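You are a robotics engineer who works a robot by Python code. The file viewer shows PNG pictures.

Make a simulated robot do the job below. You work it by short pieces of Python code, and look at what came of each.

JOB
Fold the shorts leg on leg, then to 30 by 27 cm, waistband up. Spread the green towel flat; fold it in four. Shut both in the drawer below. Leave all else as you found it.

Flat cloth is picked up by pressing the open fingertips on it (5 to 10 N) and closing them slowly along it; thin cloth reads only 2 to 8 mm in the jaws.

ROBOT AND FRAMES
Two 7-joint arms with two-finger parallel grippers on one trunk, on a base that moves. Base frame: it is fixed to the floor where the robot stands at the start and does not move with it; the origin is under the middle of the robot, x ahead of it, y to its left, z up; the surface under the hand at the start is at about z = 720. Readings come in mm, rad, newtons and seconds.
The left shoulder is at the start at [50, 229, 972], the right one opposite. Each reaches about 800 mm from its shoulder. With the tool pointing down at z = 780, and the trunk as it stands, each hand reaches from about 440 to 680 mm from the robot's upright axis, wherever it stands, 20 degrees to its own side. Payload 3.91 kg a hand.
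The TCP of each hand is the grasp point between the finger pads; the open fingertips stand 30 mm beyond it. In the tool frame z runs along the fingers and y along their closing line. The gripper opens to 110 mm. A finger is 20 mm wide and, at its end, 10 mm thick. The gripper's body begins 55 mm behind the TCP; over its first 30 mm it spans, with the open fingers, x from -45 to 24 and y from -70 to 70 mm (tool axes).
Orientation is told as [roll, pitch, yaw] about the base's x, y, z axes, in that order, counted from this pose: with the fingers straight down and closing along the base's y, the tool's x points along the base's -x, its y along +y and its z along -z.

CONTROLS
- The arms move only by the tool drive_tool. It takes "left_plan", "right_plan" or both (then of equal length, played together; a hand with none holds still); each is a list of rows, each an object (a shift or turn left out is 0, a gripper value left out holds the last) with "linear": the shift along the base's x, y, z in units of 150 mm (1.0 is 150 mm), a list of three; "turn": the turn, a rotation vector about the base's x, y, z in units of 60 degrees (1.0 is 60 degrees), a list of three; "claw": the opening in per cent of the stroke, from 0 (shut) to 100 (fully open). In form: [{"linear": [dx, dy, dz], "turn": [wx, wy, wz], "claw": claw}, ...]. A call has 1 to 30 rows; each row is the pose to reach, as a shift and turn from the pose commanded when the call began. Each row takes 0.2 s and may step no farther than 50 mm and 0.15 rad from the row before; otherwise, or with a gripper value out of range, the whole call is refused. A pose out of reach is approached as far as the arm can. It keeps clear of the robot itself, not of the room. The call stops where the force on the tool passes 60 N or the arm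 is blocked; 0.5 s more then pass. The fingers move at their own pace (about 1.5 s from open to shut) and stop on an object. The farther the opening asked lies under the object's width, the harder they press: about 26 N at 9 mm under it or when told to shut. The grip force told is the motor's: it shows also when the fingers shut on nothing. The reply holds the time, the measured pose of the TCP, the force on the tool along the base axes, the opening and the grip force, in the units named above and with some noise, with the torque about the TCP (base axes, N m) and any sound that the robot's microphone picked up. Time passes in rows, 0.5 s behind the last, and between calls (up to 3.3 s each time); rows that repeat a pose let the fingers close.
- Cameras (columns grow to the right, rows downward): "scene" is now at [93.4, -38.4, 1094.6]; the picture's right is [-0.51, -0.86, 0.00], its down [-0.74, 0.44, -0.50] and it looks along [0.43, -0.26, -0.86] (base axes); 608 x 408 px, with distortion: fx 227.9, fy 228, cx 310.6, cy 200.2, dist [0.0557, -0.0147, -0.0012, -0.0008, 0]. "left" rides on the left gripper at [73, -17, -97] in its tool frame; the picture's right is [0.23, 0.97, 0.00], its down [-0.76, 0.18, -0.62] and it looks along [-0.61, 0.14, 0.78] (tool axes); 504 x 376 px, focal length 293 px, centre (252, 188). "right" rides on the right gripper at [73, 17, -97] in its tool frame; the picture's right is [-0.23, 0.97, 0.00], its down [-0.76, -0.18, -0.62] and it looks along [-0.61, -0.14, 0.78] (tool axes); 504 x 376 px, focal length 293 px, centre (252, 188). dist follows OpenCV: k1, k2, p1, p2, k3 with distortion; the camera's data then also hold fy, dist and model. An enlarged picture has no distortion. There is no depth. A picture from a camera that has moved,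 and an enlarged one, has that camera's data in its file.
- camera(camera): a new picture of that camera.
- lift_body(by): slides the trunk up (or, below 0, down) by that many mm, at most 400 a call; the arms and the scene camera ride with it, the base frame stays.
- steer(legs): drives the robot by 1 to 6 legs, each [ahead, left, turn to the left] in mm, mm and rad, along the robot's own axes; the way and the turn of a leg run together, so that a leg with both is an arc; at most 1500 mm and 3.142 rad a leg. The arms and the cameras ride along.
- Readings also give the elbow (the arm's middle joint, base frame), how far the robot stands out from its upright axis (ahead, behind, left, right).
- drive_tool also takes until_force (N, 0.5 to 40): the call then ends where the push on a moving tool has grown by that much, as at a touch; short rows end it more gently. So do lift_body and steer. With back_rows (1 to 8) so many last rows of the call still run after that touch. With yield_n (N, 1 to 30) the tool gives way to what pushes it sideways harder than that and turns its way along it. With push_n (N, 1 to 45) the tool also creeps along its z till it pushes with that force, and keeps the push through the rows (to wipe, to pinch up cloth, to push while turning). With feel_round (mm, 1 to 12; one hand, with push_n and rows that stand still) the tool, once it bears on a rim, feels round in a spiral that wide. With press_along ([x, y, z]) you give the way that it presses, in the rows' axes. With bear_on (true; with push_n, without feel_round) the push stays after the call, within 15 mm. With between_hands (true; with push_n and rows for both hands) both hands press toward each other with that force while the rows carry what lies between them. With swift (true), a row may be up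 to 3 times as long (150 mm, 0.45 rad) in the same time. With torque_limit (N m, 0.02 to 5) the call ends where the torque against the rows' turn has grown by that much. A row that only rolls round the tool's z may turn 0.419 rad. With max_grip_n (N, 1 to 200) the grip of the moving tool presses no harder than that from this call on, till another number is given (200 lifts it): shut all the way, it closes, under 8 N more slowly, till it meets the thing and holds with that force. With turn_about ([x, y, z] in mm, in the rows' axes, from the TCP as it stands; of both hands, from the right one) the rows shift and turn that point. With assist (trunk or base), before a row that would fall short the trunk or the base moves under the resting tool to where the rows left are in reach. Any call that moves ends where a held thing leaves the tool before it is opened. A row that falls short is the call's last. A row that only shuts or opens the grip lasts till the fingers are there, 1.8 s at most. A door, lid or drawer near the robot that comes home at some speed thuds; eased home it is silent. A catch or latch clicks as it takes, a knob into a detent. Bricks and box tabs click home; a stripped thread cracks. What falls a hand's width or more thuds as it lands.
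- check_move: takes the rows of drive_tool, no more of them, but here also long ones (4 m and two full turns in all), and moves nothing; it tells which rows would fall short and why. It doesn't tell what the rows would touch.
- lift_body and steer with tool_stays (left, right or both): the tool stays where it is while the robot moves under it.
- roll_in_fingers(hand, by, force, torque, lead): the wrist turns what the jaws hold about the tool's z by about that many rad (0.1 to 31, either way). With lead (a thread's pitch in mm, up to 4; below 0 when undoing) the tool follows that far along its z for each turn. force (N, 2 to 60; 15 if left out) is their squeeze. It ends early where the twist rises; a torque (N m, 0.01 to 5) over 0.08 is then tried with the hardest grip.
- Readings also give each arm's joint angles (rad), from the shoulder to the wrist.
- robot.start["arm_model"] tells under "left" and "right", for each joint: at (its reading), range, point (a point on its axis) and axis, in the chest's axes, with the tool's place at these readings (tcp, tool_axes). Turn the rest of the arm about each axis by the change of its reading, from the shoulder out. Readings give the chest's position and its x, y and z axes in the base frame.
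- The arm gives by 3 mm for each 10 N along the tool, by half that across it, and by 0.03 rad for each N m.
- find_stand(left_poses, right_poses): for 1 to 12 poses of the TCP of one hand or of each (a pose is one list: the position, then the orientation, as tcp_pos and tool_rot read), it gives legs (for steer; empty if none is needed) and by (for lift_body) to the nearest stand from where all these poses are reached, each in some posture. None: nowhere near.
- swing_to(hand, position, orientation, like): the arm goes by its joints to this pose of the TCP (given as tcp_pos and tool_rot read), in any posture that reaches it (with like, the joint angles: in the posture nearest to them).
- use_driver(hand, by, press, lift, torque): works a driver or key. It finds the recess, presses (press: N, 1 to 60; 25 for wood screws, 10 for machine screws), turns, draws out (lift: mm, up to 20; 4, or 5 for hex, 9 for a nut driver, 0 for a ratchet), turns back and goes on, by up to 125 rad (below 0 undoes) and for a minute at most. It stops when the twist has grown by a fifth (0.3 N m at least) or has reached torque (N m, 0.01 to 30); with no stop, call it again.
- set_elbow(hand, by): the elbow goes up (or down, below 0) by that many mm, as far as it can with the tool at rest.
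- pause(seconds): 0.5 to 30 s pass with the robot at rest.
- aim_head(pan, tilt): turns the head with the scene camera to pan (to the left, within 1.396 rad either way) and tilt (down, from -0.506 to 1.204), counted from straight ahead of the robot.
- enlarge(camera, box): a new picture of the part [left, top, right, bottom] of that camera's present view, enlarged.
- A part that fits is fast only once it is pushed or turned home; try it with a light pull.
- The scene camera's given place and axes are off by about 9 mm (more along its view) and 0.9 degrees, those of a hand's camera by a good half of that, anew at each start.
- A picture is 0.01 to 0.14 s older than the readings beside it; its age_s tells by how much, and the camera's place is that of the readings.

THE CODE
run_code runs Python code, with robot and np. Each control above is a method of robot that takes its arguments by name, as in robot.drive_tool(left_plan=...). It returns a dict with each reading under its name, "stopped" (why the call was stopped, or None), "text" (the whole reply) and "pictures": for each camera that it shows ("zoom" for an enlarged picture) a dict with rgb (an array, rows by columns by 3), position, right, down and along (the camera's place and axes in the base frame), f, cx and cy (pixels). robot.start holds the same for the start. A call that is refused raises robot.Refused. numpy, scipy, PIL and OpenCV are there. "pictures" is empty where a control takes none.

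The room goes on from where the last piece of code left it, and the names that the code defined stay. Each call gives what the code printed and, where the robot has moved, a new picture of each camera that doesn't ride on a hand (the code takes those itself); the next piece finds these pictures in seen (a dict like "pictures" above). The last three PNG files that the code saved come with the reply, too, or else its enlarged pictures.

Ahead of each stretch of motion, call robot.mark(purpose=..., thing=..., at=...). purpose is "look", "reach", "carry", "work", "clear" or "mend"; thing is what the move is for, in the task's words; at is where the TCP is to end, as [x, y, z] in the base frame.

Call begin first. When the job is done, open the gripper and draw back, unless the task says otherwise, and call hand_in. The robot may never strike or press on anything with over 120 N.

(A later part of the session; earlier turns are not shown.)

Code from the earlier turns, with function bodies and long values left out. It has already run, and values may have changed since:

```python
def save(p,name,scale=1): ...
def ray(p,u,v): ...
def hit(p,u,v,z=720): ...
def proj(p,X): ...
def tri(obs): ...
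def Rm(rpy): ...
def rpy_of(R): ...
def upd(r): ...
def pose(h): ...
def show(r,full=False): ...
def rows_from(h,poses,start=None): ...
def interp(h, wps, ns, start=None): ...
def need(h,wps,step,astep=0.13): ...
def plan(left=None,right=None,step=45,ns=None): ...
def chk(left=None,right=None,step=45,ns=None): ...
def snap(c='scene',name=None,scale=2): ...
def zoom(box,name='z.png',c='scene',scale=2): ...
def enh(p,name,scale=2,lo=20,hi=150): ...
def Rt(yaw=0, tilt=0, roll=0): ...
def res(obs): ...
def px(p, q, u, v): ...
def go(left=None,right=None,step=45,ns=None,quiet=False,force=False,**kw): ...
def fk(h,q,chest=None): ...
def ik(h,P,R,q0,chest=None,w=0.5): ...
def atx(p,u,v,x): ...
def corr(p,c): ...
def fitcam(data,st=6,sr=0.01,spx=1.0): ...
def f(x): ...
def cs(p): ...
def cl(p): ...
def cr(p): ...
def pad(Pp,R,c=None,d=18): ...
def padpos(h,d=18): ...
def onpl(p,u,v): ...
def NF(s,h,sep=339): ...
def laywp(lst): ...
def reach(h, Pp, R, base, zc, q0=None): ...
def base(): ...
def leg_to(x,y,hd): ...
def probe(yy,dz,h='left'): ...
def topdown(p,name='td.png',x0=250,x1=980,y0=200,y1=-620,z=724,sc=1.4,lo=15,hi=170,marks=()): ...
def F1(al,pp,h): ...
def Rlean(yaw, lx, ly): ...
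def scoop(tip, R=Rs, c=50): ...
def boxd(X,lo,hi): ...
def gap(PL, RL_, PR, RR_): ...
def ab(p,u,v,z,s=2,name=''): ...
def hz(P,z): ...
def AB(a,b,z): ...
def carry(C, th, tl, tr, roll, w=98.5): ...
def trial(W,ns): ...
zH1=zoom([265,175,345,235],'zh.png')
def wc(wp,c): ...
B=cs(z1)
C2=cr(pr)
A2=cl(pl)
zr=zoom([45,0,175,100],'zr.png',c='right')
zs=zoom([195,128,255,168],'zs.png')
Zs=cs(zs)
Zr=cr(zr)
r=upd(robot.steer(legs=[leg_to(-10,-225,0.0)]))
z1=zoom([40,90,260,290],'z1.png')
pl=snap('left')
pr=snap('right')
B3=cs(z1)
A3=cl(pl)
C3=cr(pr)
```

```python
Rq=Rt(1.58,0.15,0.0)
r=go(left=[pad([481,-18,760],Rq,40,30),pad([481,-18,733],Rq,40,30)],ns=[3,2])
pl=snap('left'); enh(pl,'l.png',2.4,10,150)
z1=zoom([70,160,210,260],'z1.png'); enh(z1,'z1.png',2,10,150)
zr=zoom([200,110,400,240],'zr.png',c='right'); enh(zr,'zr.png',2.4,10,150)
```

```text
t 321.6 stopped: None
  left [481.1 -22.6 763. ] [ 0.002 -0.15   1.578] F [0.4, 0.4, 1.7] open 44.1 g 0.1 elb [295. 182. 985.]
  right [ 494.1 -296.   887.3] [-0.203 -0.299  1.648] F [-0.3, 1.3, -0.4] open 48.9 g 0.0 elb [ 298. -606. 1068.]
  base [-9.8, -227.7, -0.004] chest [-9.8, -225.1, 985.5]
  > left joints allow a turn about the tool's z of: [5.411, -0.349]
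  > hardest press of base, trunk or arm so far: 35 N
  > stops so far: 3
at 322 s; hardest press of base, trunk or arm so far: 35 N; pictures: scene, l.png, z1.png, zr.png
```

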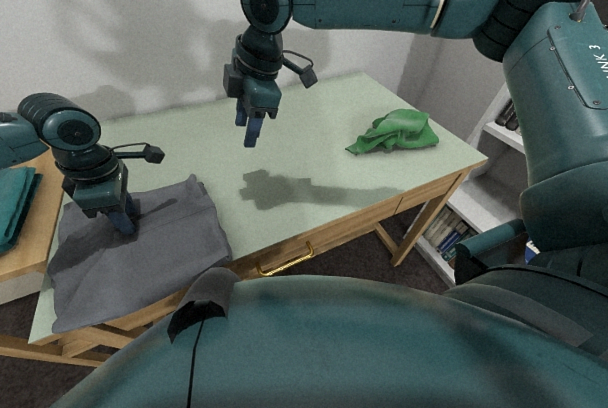

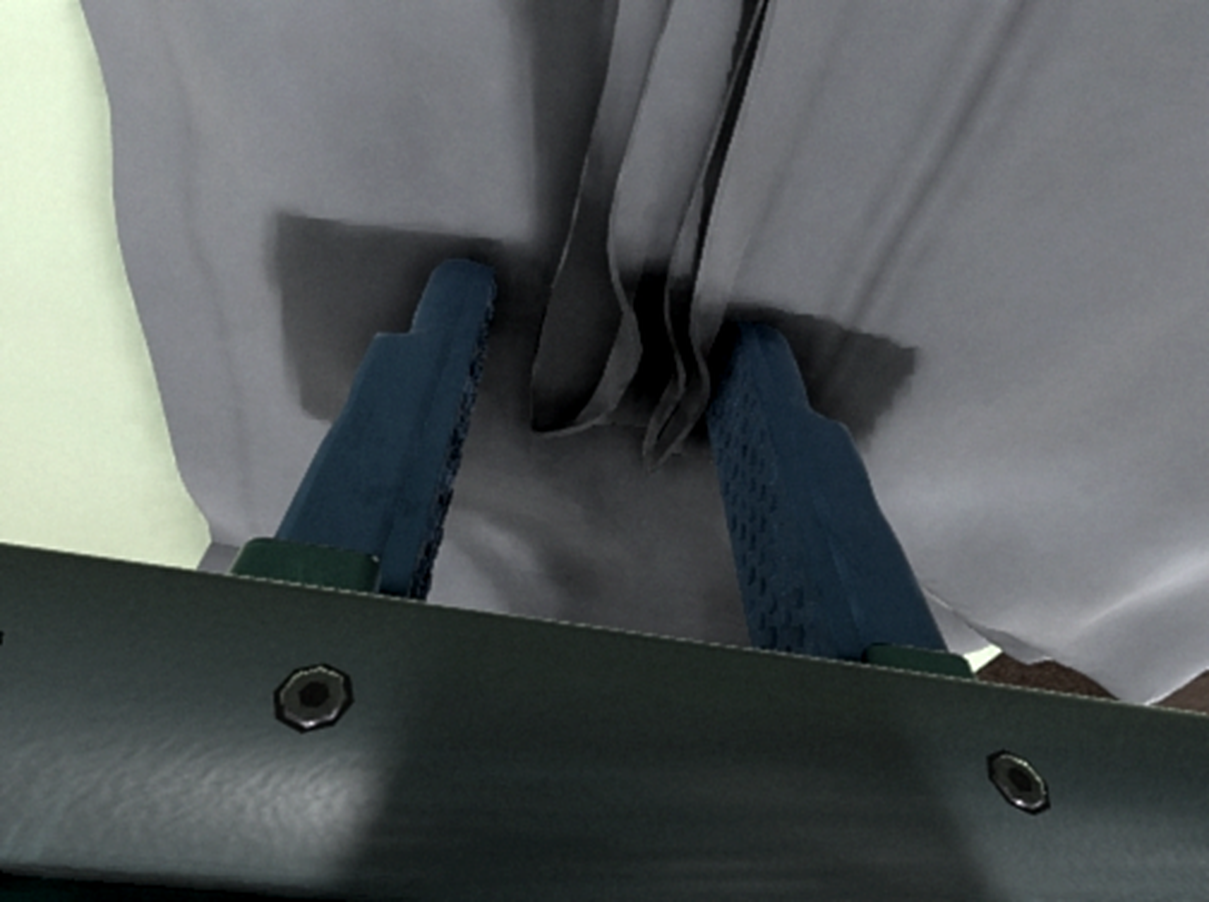

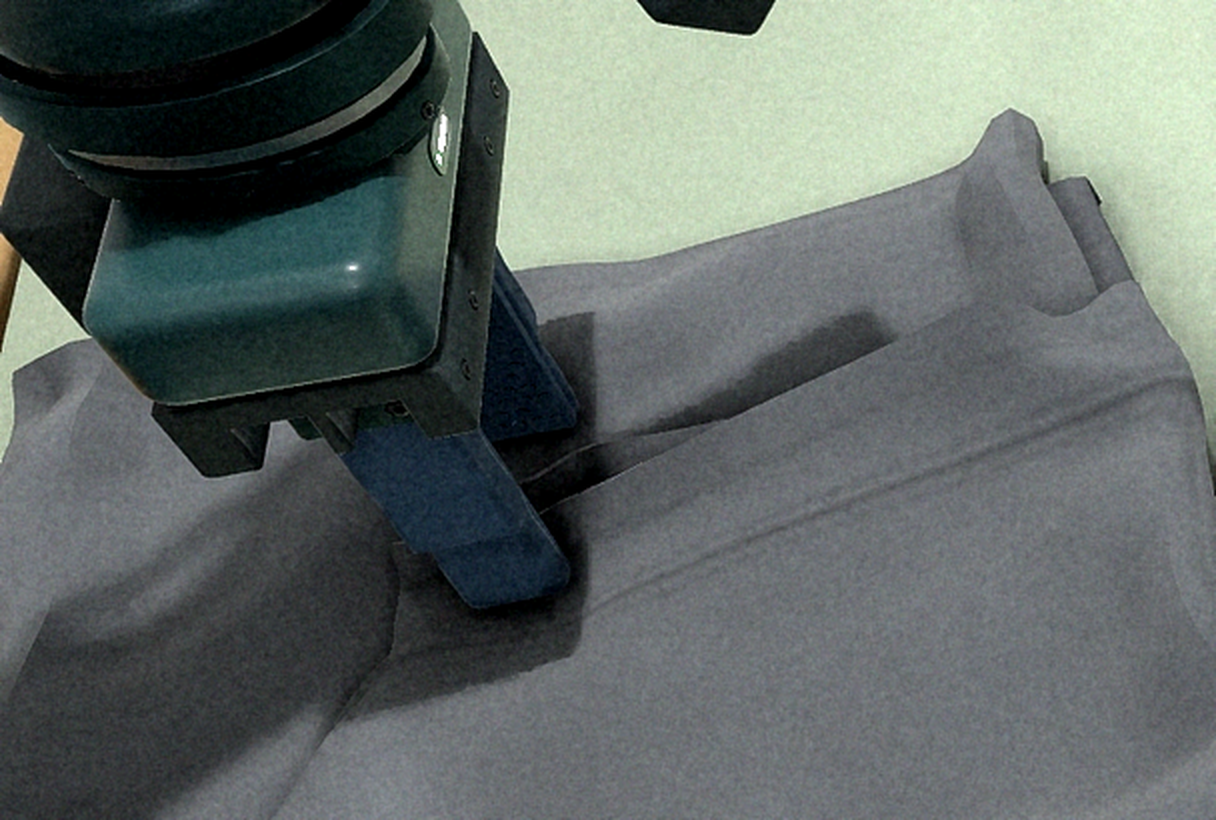

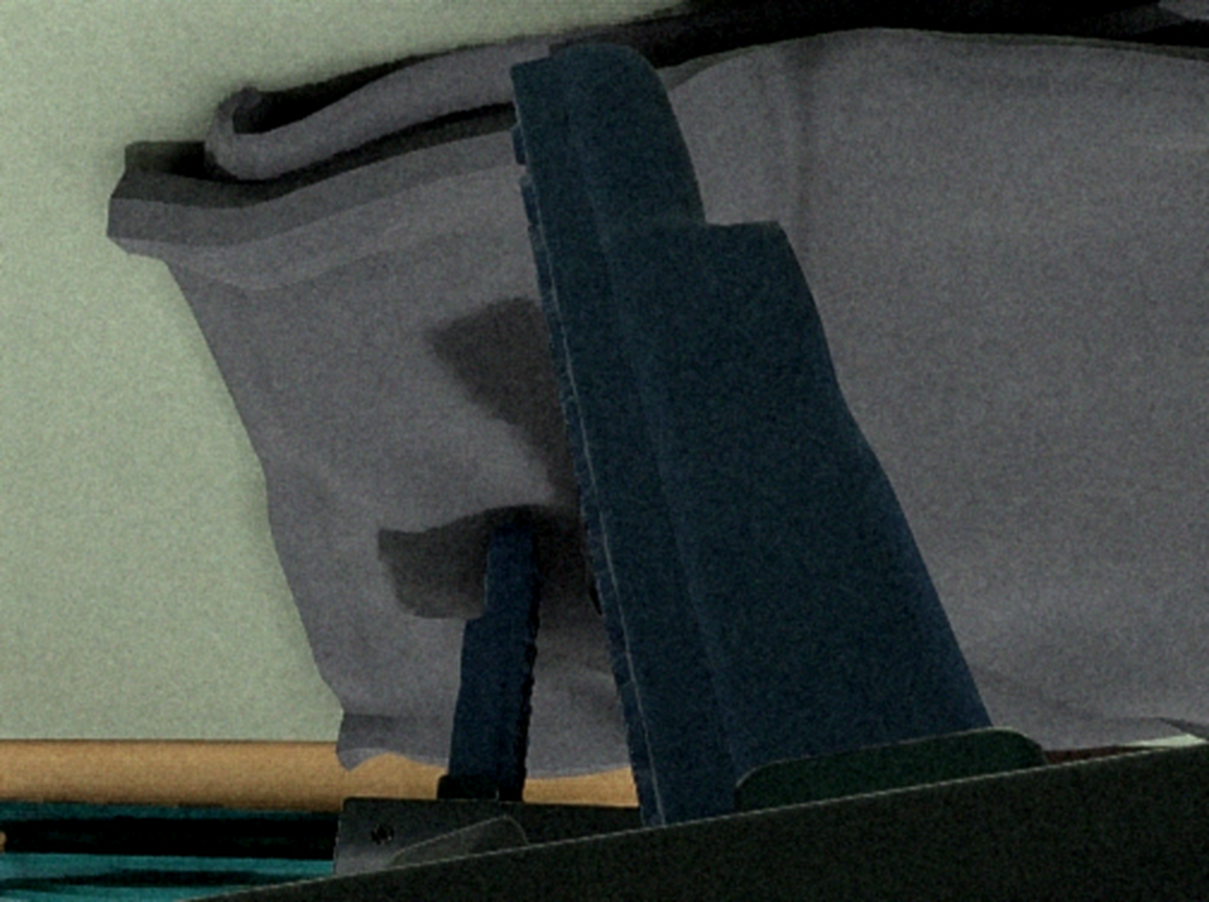

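```python
r=go(left=[pad([487,-18,732.5],Rq,0,30)],ns=[5])
pl=snap('left'); enh(pl,'l.png',2.4,10,150)
z1=zoom([70,160,210,260],'z1.png'); enh(z1,'z1.png',2,10,150)
```

```text
t 322.9 stopped: None
  left [486.3 -22.8 764.1] [-0.002 -0.154  1.578] F [-2.9, -0.1, 5.6] open 5.1 g 10.6 elb [297. 179. 985.]
  right [ 493.8 -296.1  887.5] [-0.203 -0.299  1.648] F [0.1, 1.0, -0.5] open 48.9 g 0.0 elb [ 298. -606. 1068.]
  base [-9.8, -227.7, -0.004] chest [-10.2, -225.3, 985.6]
  > left joints allow a turn about the tool's z of: [5.411, -0.349]
  > hardest press of base, trunk or arm so far: 35 N
  > stops so far: 3
at 323 s; hardest press of base, trunk or arm so far: 35 N; pictures: scene, l.png, z1.png
```

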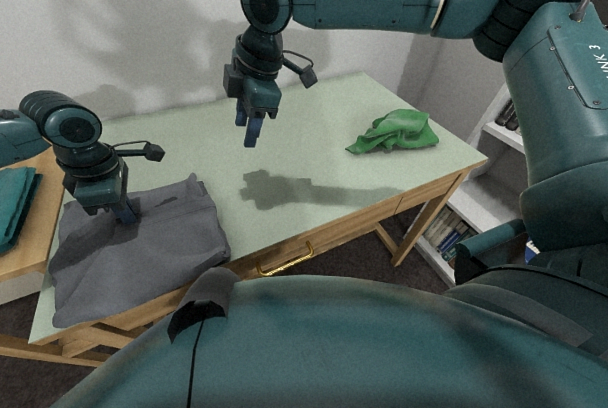

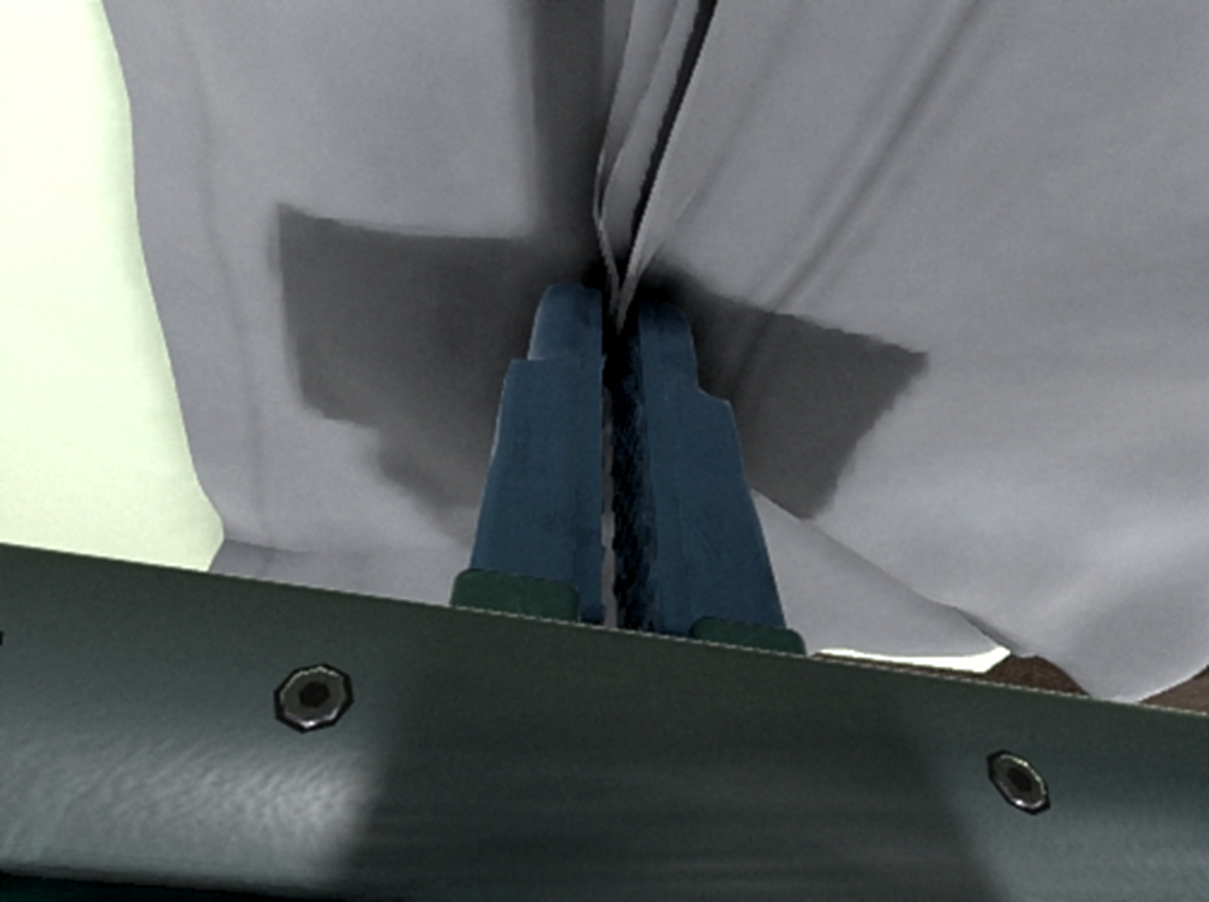

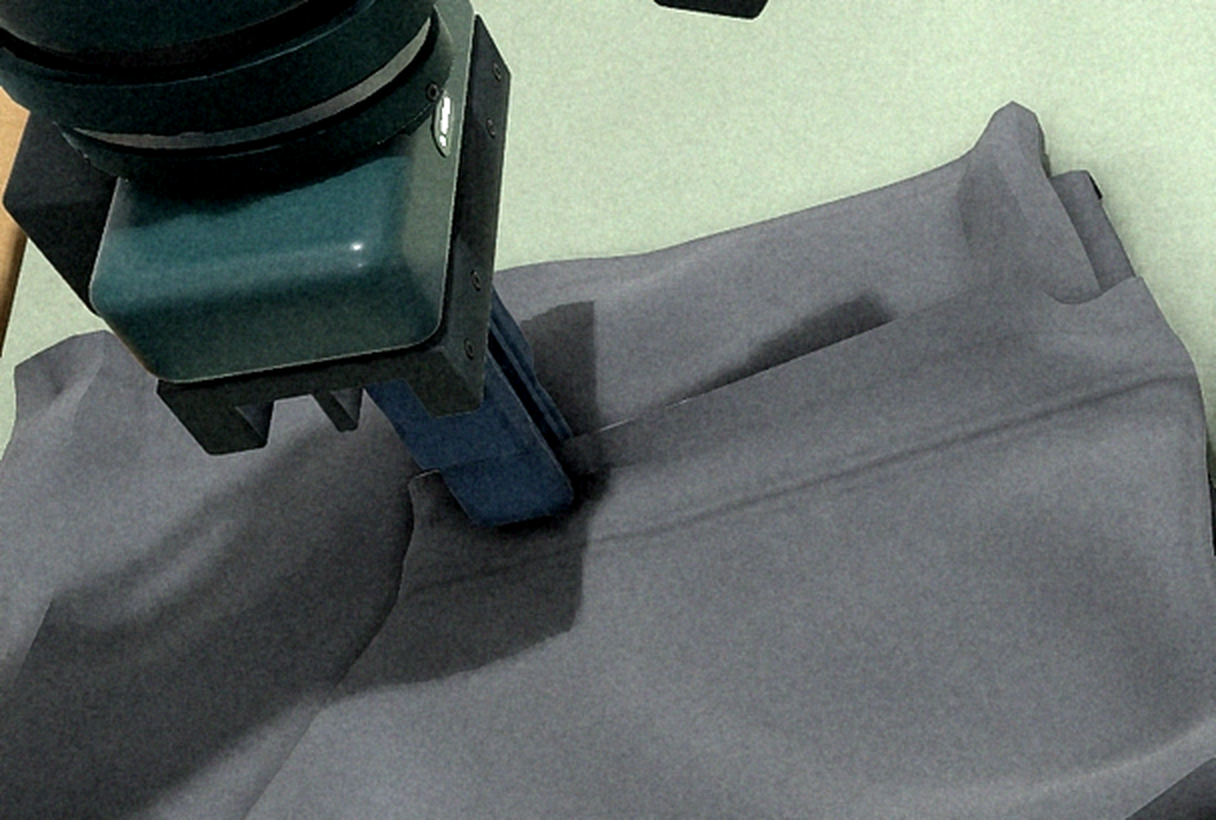

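```python
robot.mark(purpose='work',thing='shorts (draw waistband toward the hems)',at=[532,-22,775])
r=go(left=[pad([492,-18,770],Rq,0,30),pad([522,-18,772],Rt(1.58,0.15,-0.1),0,30),pad([537,-18,746],Rt(1.58,0.15,-0.1),0,30)],ns=[2,2,2])
pl=snap('left'); enh(pl,'l.png',2.4,10,150)
z1=zoom([20,150,260,350],'z1.png'); enh(z1,'z1.png',2,10,150)
topdown(cs(z1),'td.png',x0=230,x1=680,y0=200,y1=-300,z=730,sc=2.2,lo=10,hi=150)
```

```text
t 324.6 stopped: None
  left [534.1 -22.2 772.9] [-0.096 -0.145  1.585] F [-1.2, 0.2, 0.3] open 3.3 g 25.9 elb [307. 164. 988.]
  right [ 494.  -296.   887.2] [-0.203 -0.299  1.648] F [-0.5, 1.0, -0.1] open 48.9 g 0.0 elb [ 298. -606. 1069.]
  base [-9.8, -227.7, -0.004] chest [-9.9, -225.4, 986.5]
  > left joints allow a turn about the tool's z of: [5.411, -0.524]
  > hardest press of base, trunk or arm so far: 35 N
  > stops so far: 3
at 325 s; hardest press of base, trunk or arm so far: 35 N; pictures: scene, l.png, z1.png, td.png
```

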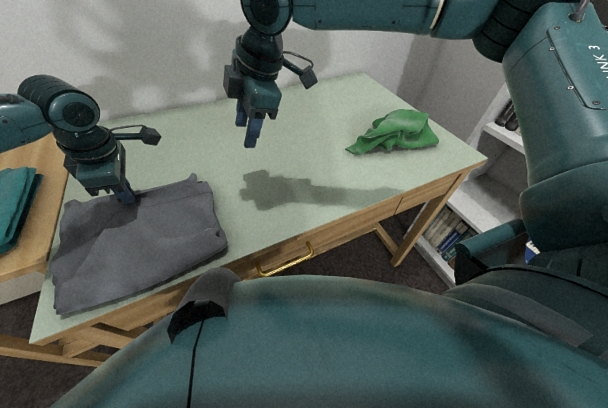

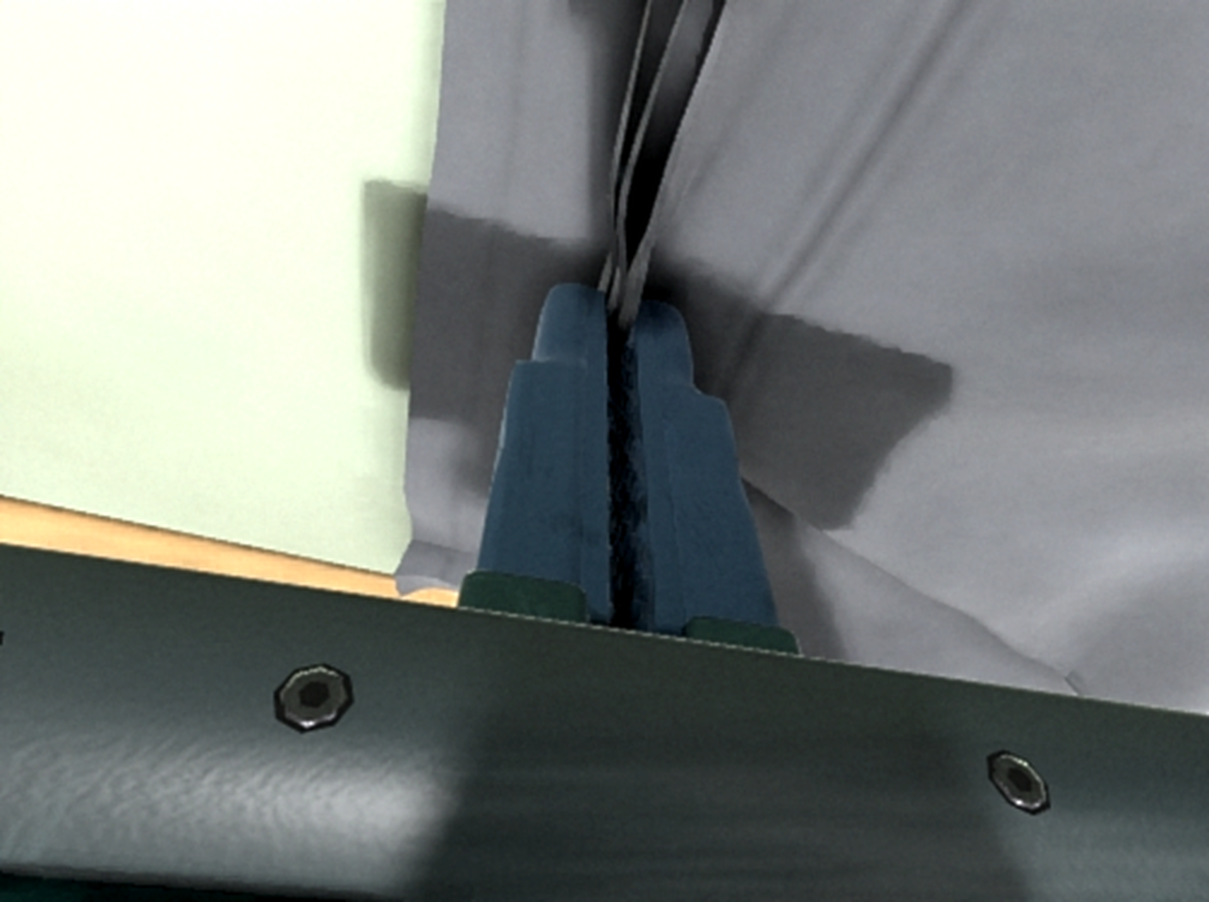

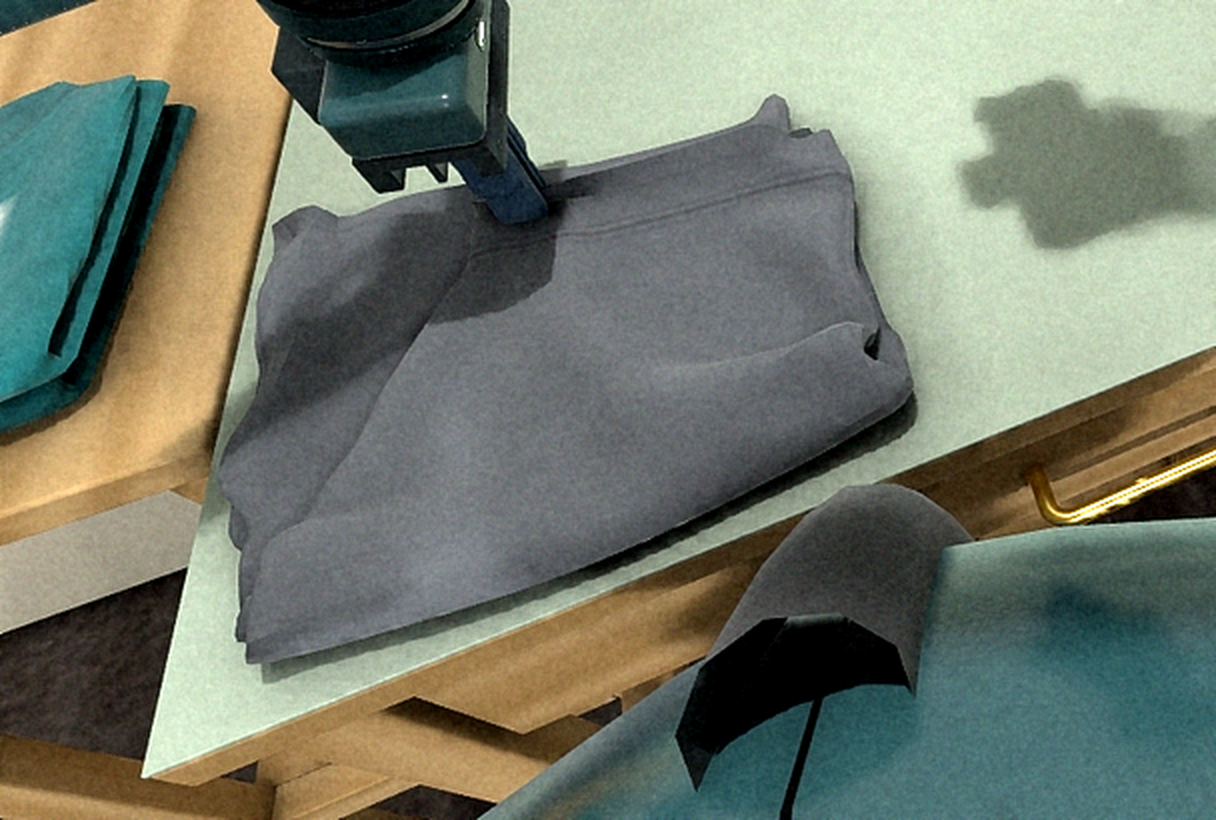

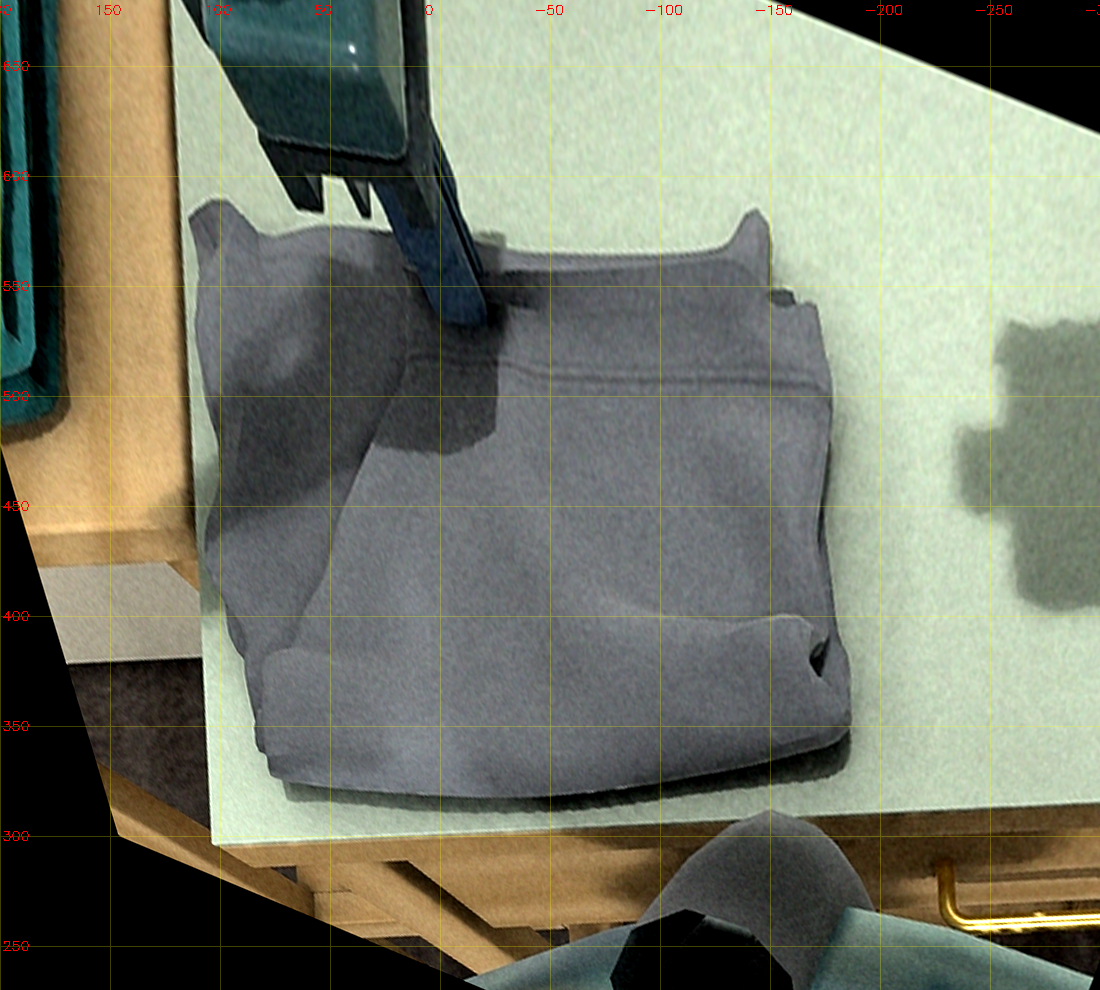

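```python
Rq2=Rt(1.58,0.15,-0.1)
r=go(left=[pad([546,-18,742],Rq2,0,30)],ns=[1],quiet=True)
robot.mark(purpose='clear',thing='folded shorts',at=[570,-60,880])
r=go(left=[pad([548,-18,741],Rq2,25,30),pad([572,-18,739],Rt(1.58,0.15,-0.2),25,30),pad([578,-20,790],Rt(1.5,0.15,-0.2),40,30),pad([560,-30,880],Rt(1.2,0.2,-0.2),40,30)],ns=[2,3,2,3])
pl=snap('left'); enh(pl,'l.png',2.4,10,150)
z1=zoom([20,150,260,350],'z1.png'); enh(z1,'z1.png',2,10,150)
topdown(cs(z1),'td.png',x0=230,x1=680,y0=200,y1=-300,z=730,sc=2.2,lo=10,hi=150)
pr=snap('right'); enh(pr,'r.png',2.4,10,150)
```

```text
t 327.7 stopped: None
  left [552.2 -32.6 909. ] [-0.199 -0.197  1.196] F [-0.1, 0.4, 0.2] open 43.5 g 0.1 elb [ 301.  163. 1045.]
  right [ 494.2 -295.9  887.2] [-0.201 -0.299  1.648] F [-0.1, 0.7, -0.4] open 48.9 g 0.1 elb [ 298. -606. 1068.]
  base [-9.8, -227.7, -0.004] chest [-9.6, -225.1, 985.3]
  > left joints allow a turn about the tool's z of: [4.887, -0.873]
  > hardest press of base, trunk or arm so far: 35 N
  > stops so far: 3
at 328 s; hardest press of base, trunk or arm so far: 35 N; pictures: scene, z1.png, td.png, r.png
```

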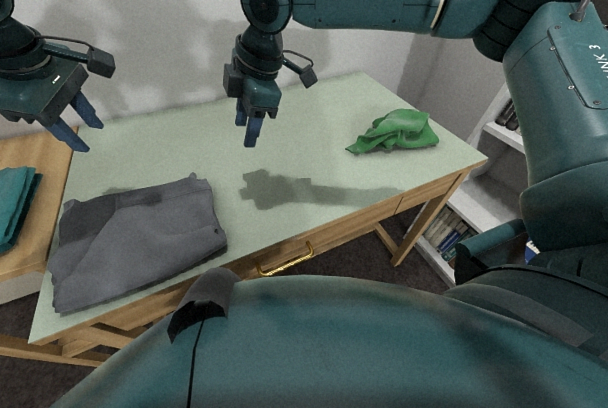

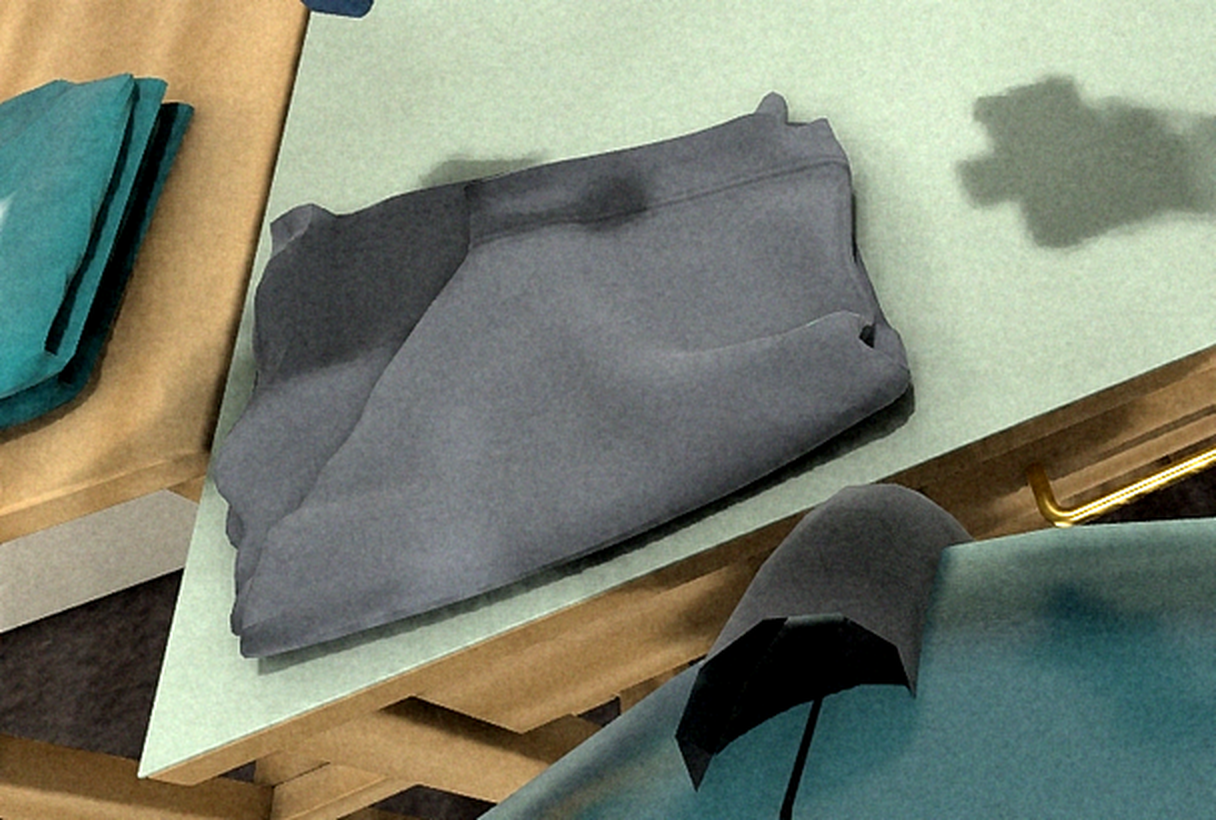

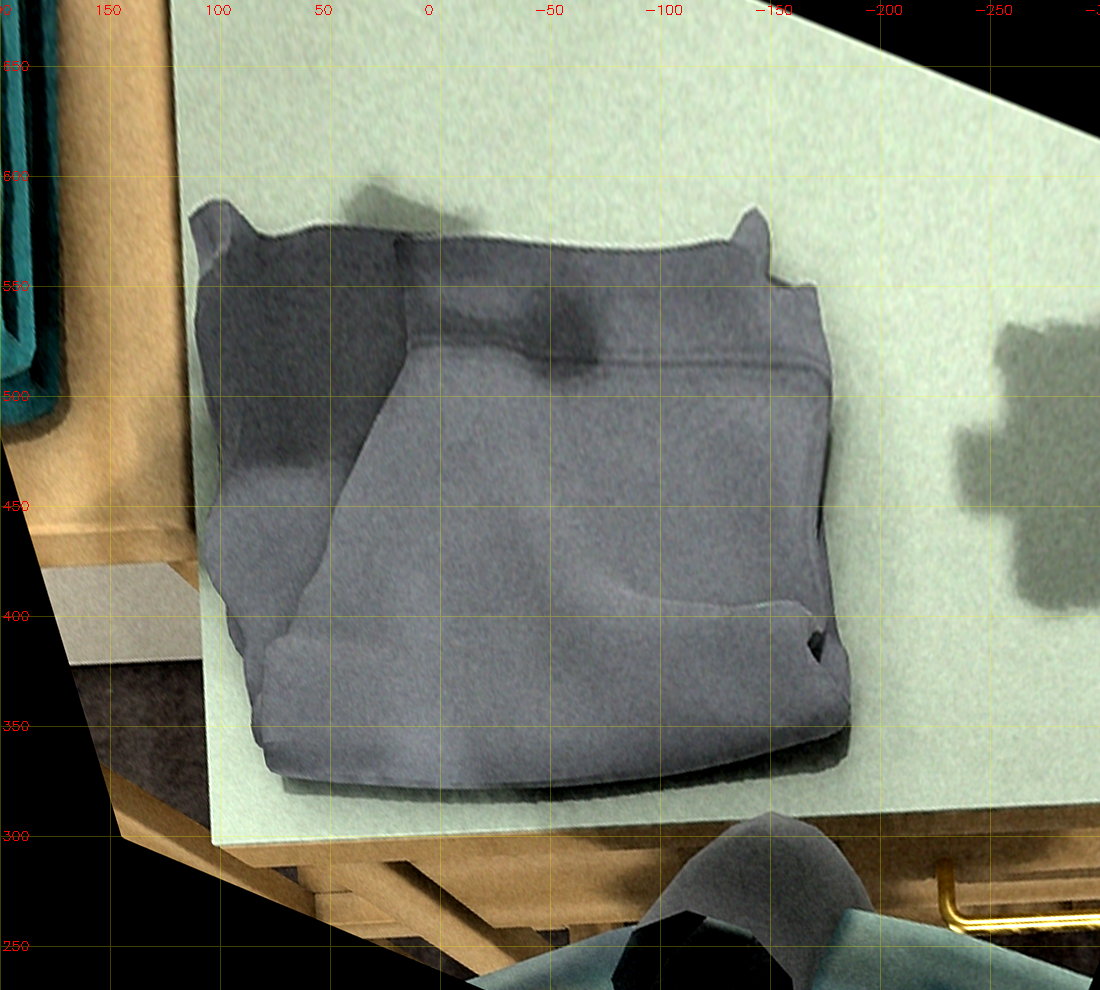

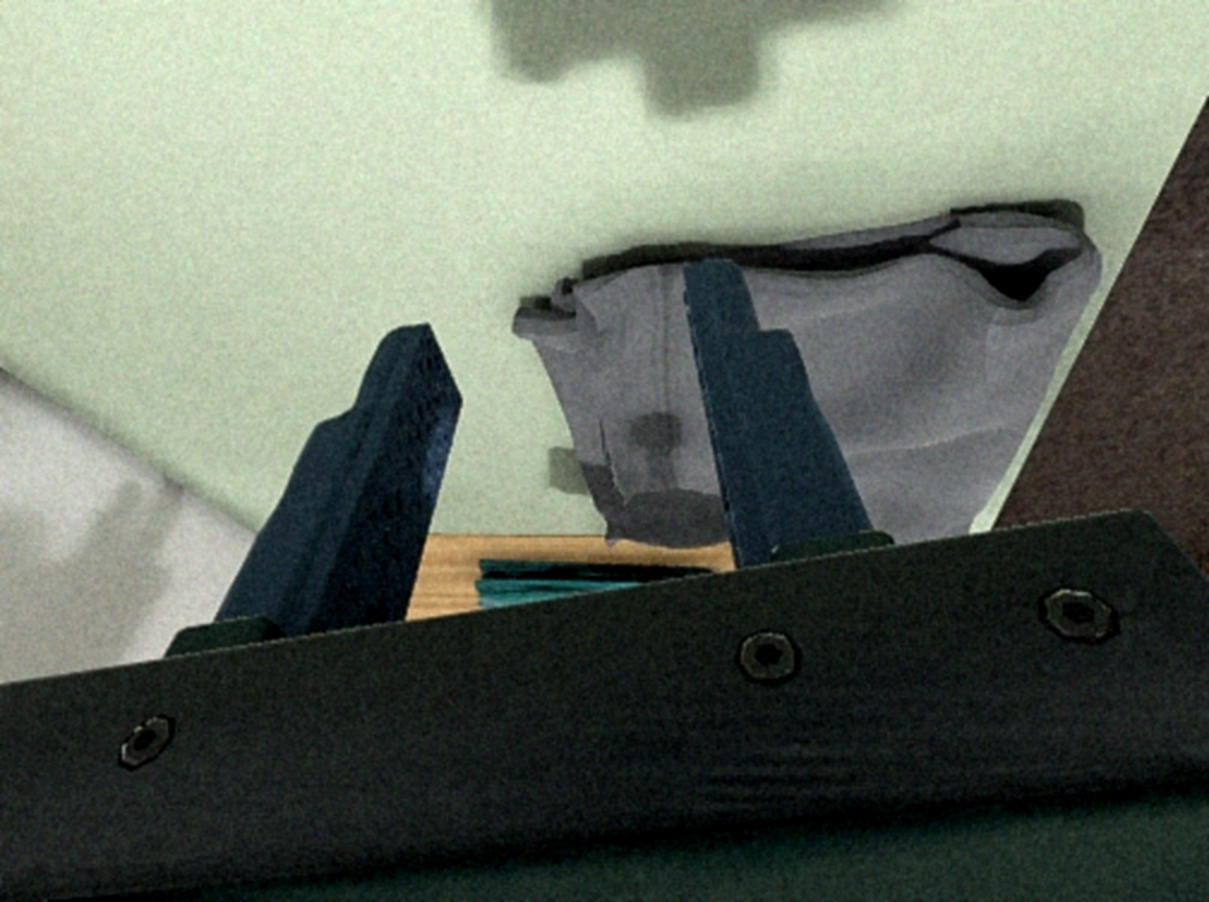

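```python
zT0=zoom([335,92,450,169],'zt0.png'); enh(zT0,'zt0.png',2,10,170)
zH2=zoom([245,225,335,290],'zh2.png')
```

```text
at 328 s; hardest press of base, trunk or arm so far: 35 N; pictures: zt0.png, zh2.png
```

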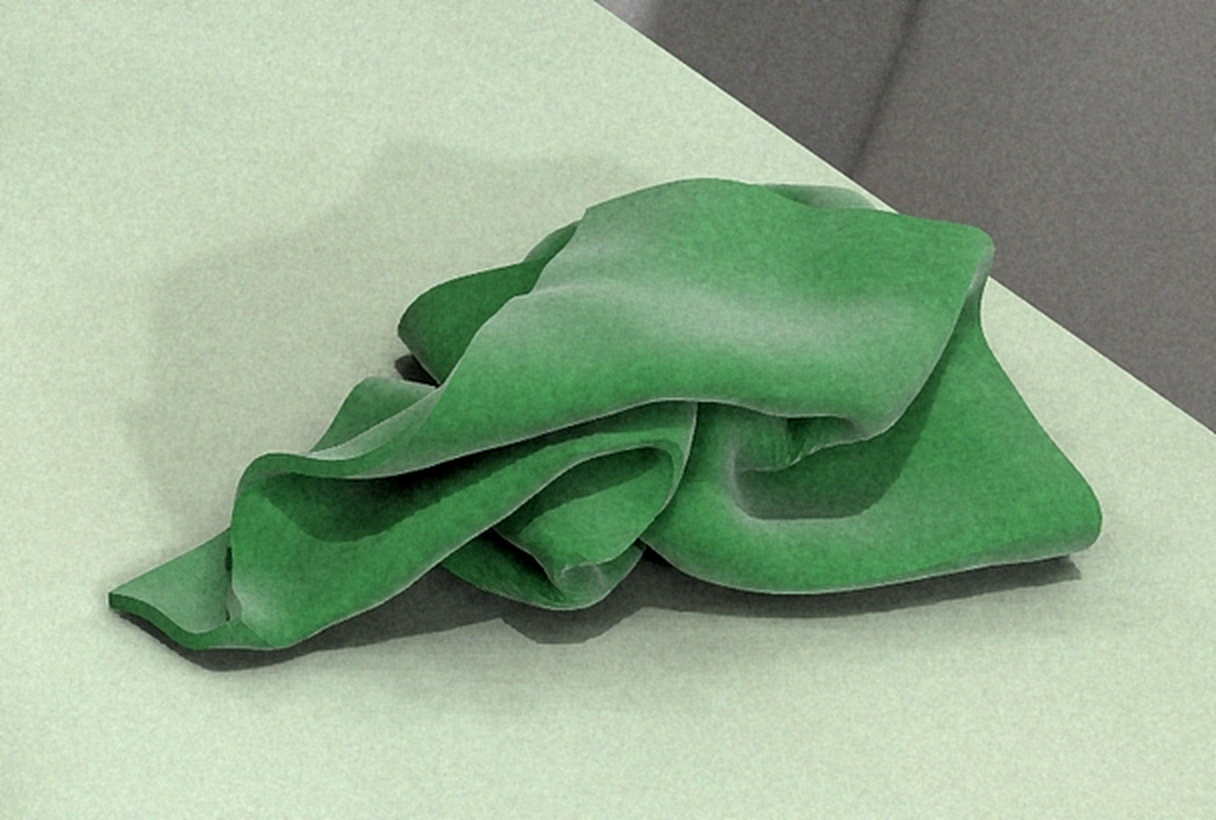

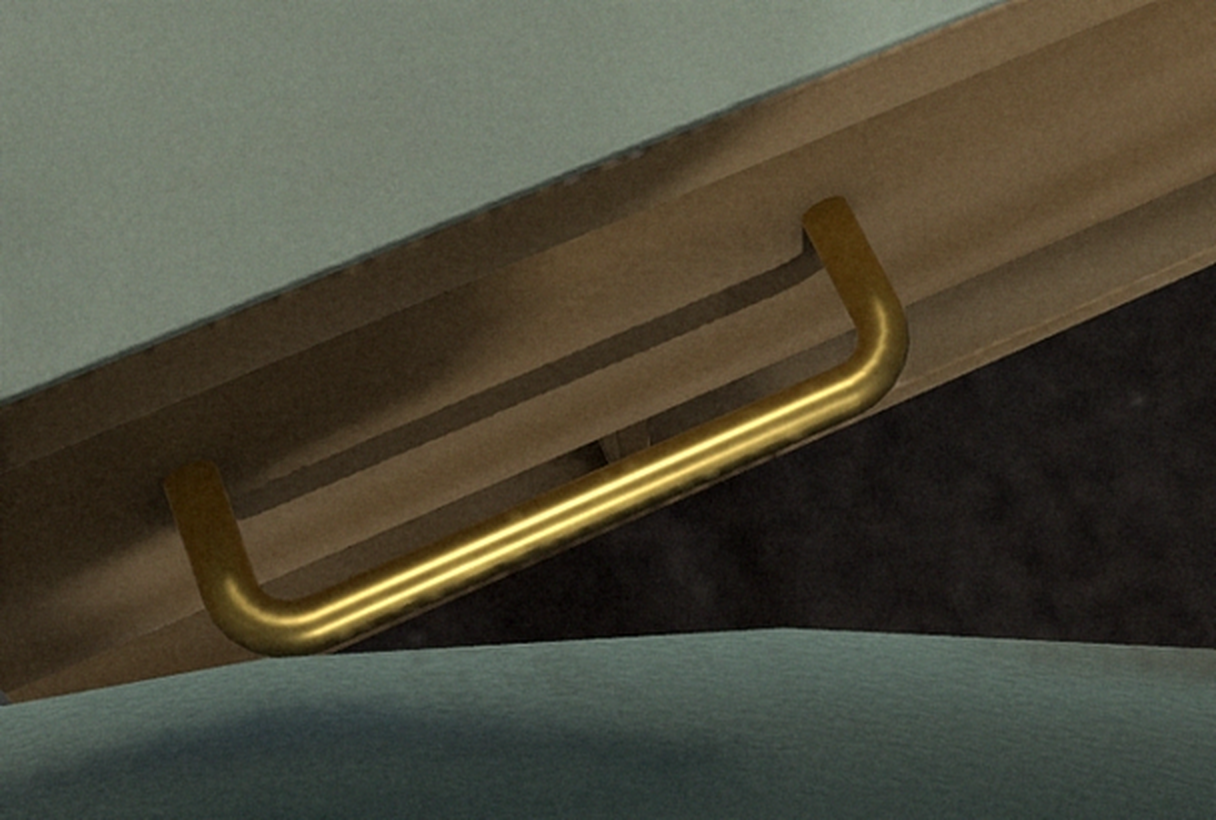

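```python
H1=cs(zH1);H2=cs(zH2)
print('left post',res([(H1,290/2,468/2),(H2,190/2,474/2)]))
print('right post',res([(H1,857/2,268/2),(H2,825/2,210/2)]))
print('left bend',res([(H1,355/2,585/2),(H2,252/2,620/2)]))
print('right bend',res([(H1,910/2,385/2),(H2,880/2,360/2)]))
robot.mark(purpose='reach',thing='green towel',at=[531,-548,750])
r=upd(robot.steer(legs=[leg_to(50,-460,0.0)])); show(r)
p=snap('scene','s0.png')
pr=snap('right'); enh(pr,'r.png',2.4,10,170)
```

```text
left post (array([ 337.2, -224.8,  634.8]), [array([0.7, 0.5]), array([-0.9, -0.4])])
right post (array([ 342.9, -352.6,  635. ]), [array([0.5, 0.3]), array([-0.7, -0.3])])
left bend (array([ 307.6, -228.2,  631.6]), [array([0.2, 0.2]), array([-0.3, -0.2])])
right bend (array([ 309.9, -349.9,  634.7]), [array([1.2, 0.5]), array([-1.5, -0.5])])
t 330.3 stopped: None
  left [ 611.2 -257.8  908.2] [-0.199 -0.197  1.206] F [-0.3, 0.5, 0.4] open 43.5 g 0.0 elb [ 358.  -64. 1044.]
  right [ 554.4 -521.4  887.3] [-0.2   -0.299  1.655] F [0.1, 1.0, -0.6] open 48.9 g 0.1 elb [ 360. -833. 1068.]
  base [49.6, -454.0, 0.004] chest [50.3, -454.1, 985.2]
  > hardest press of base, trunk or arm so far: 35 N
  > stops so far: 3
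at 330 s; hardest press of base, trunk or arm so far: 35 N; pictures: scene, s0.png, r.png
```

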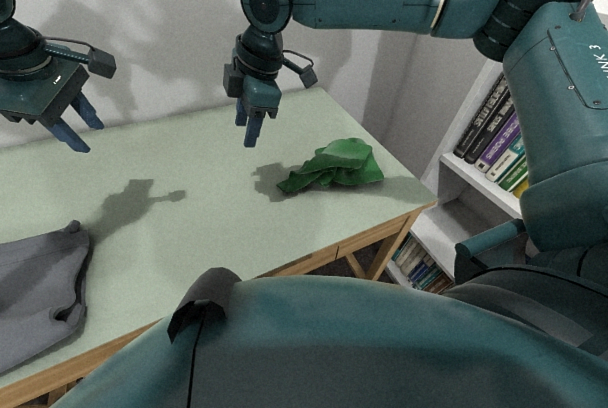

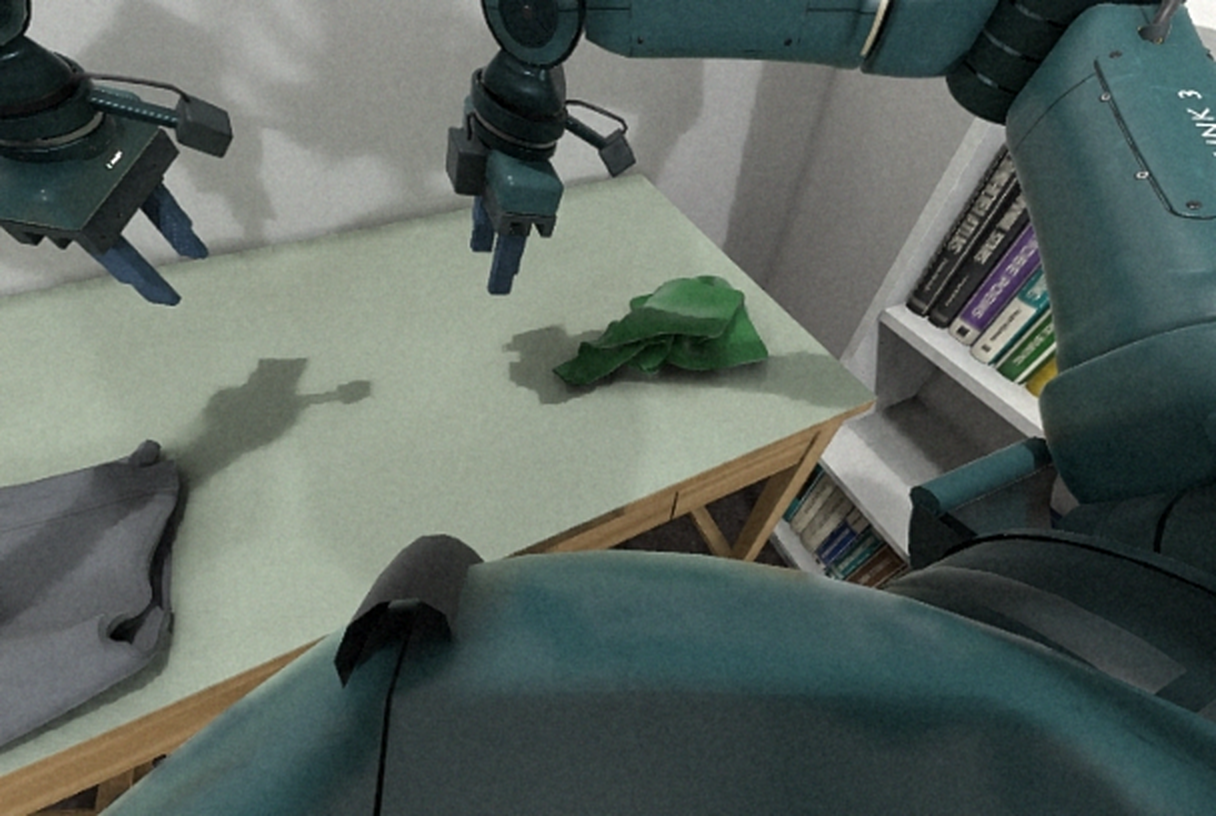

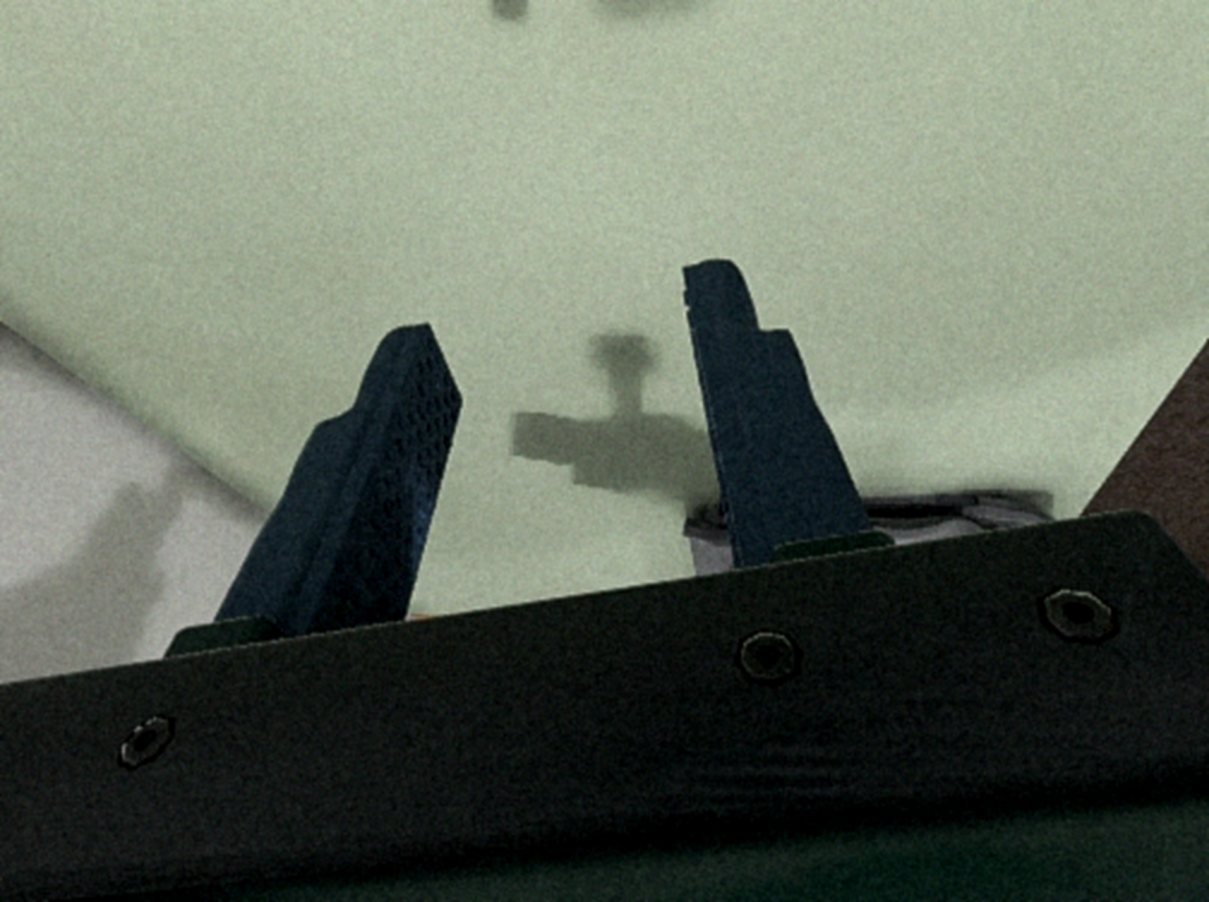

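```python
zT1=zoom([270,125,392,207],'zt1.png'); enh(zT1,'zt1.png',2,5,150)
zT2=zoom([272,155,342,202],'zt2.png'); enh(zT2,'zt2.png',2,5,130)
zT3=zoom([318,130,392,190],'zt3.png'); enh(zT3,'zt3.png',2,5,130)
```

```text
at 330 s; hardest press of base, trunk or arm so far: 35 N; pictures: zt1.png, zt2.png, zt3.png
```

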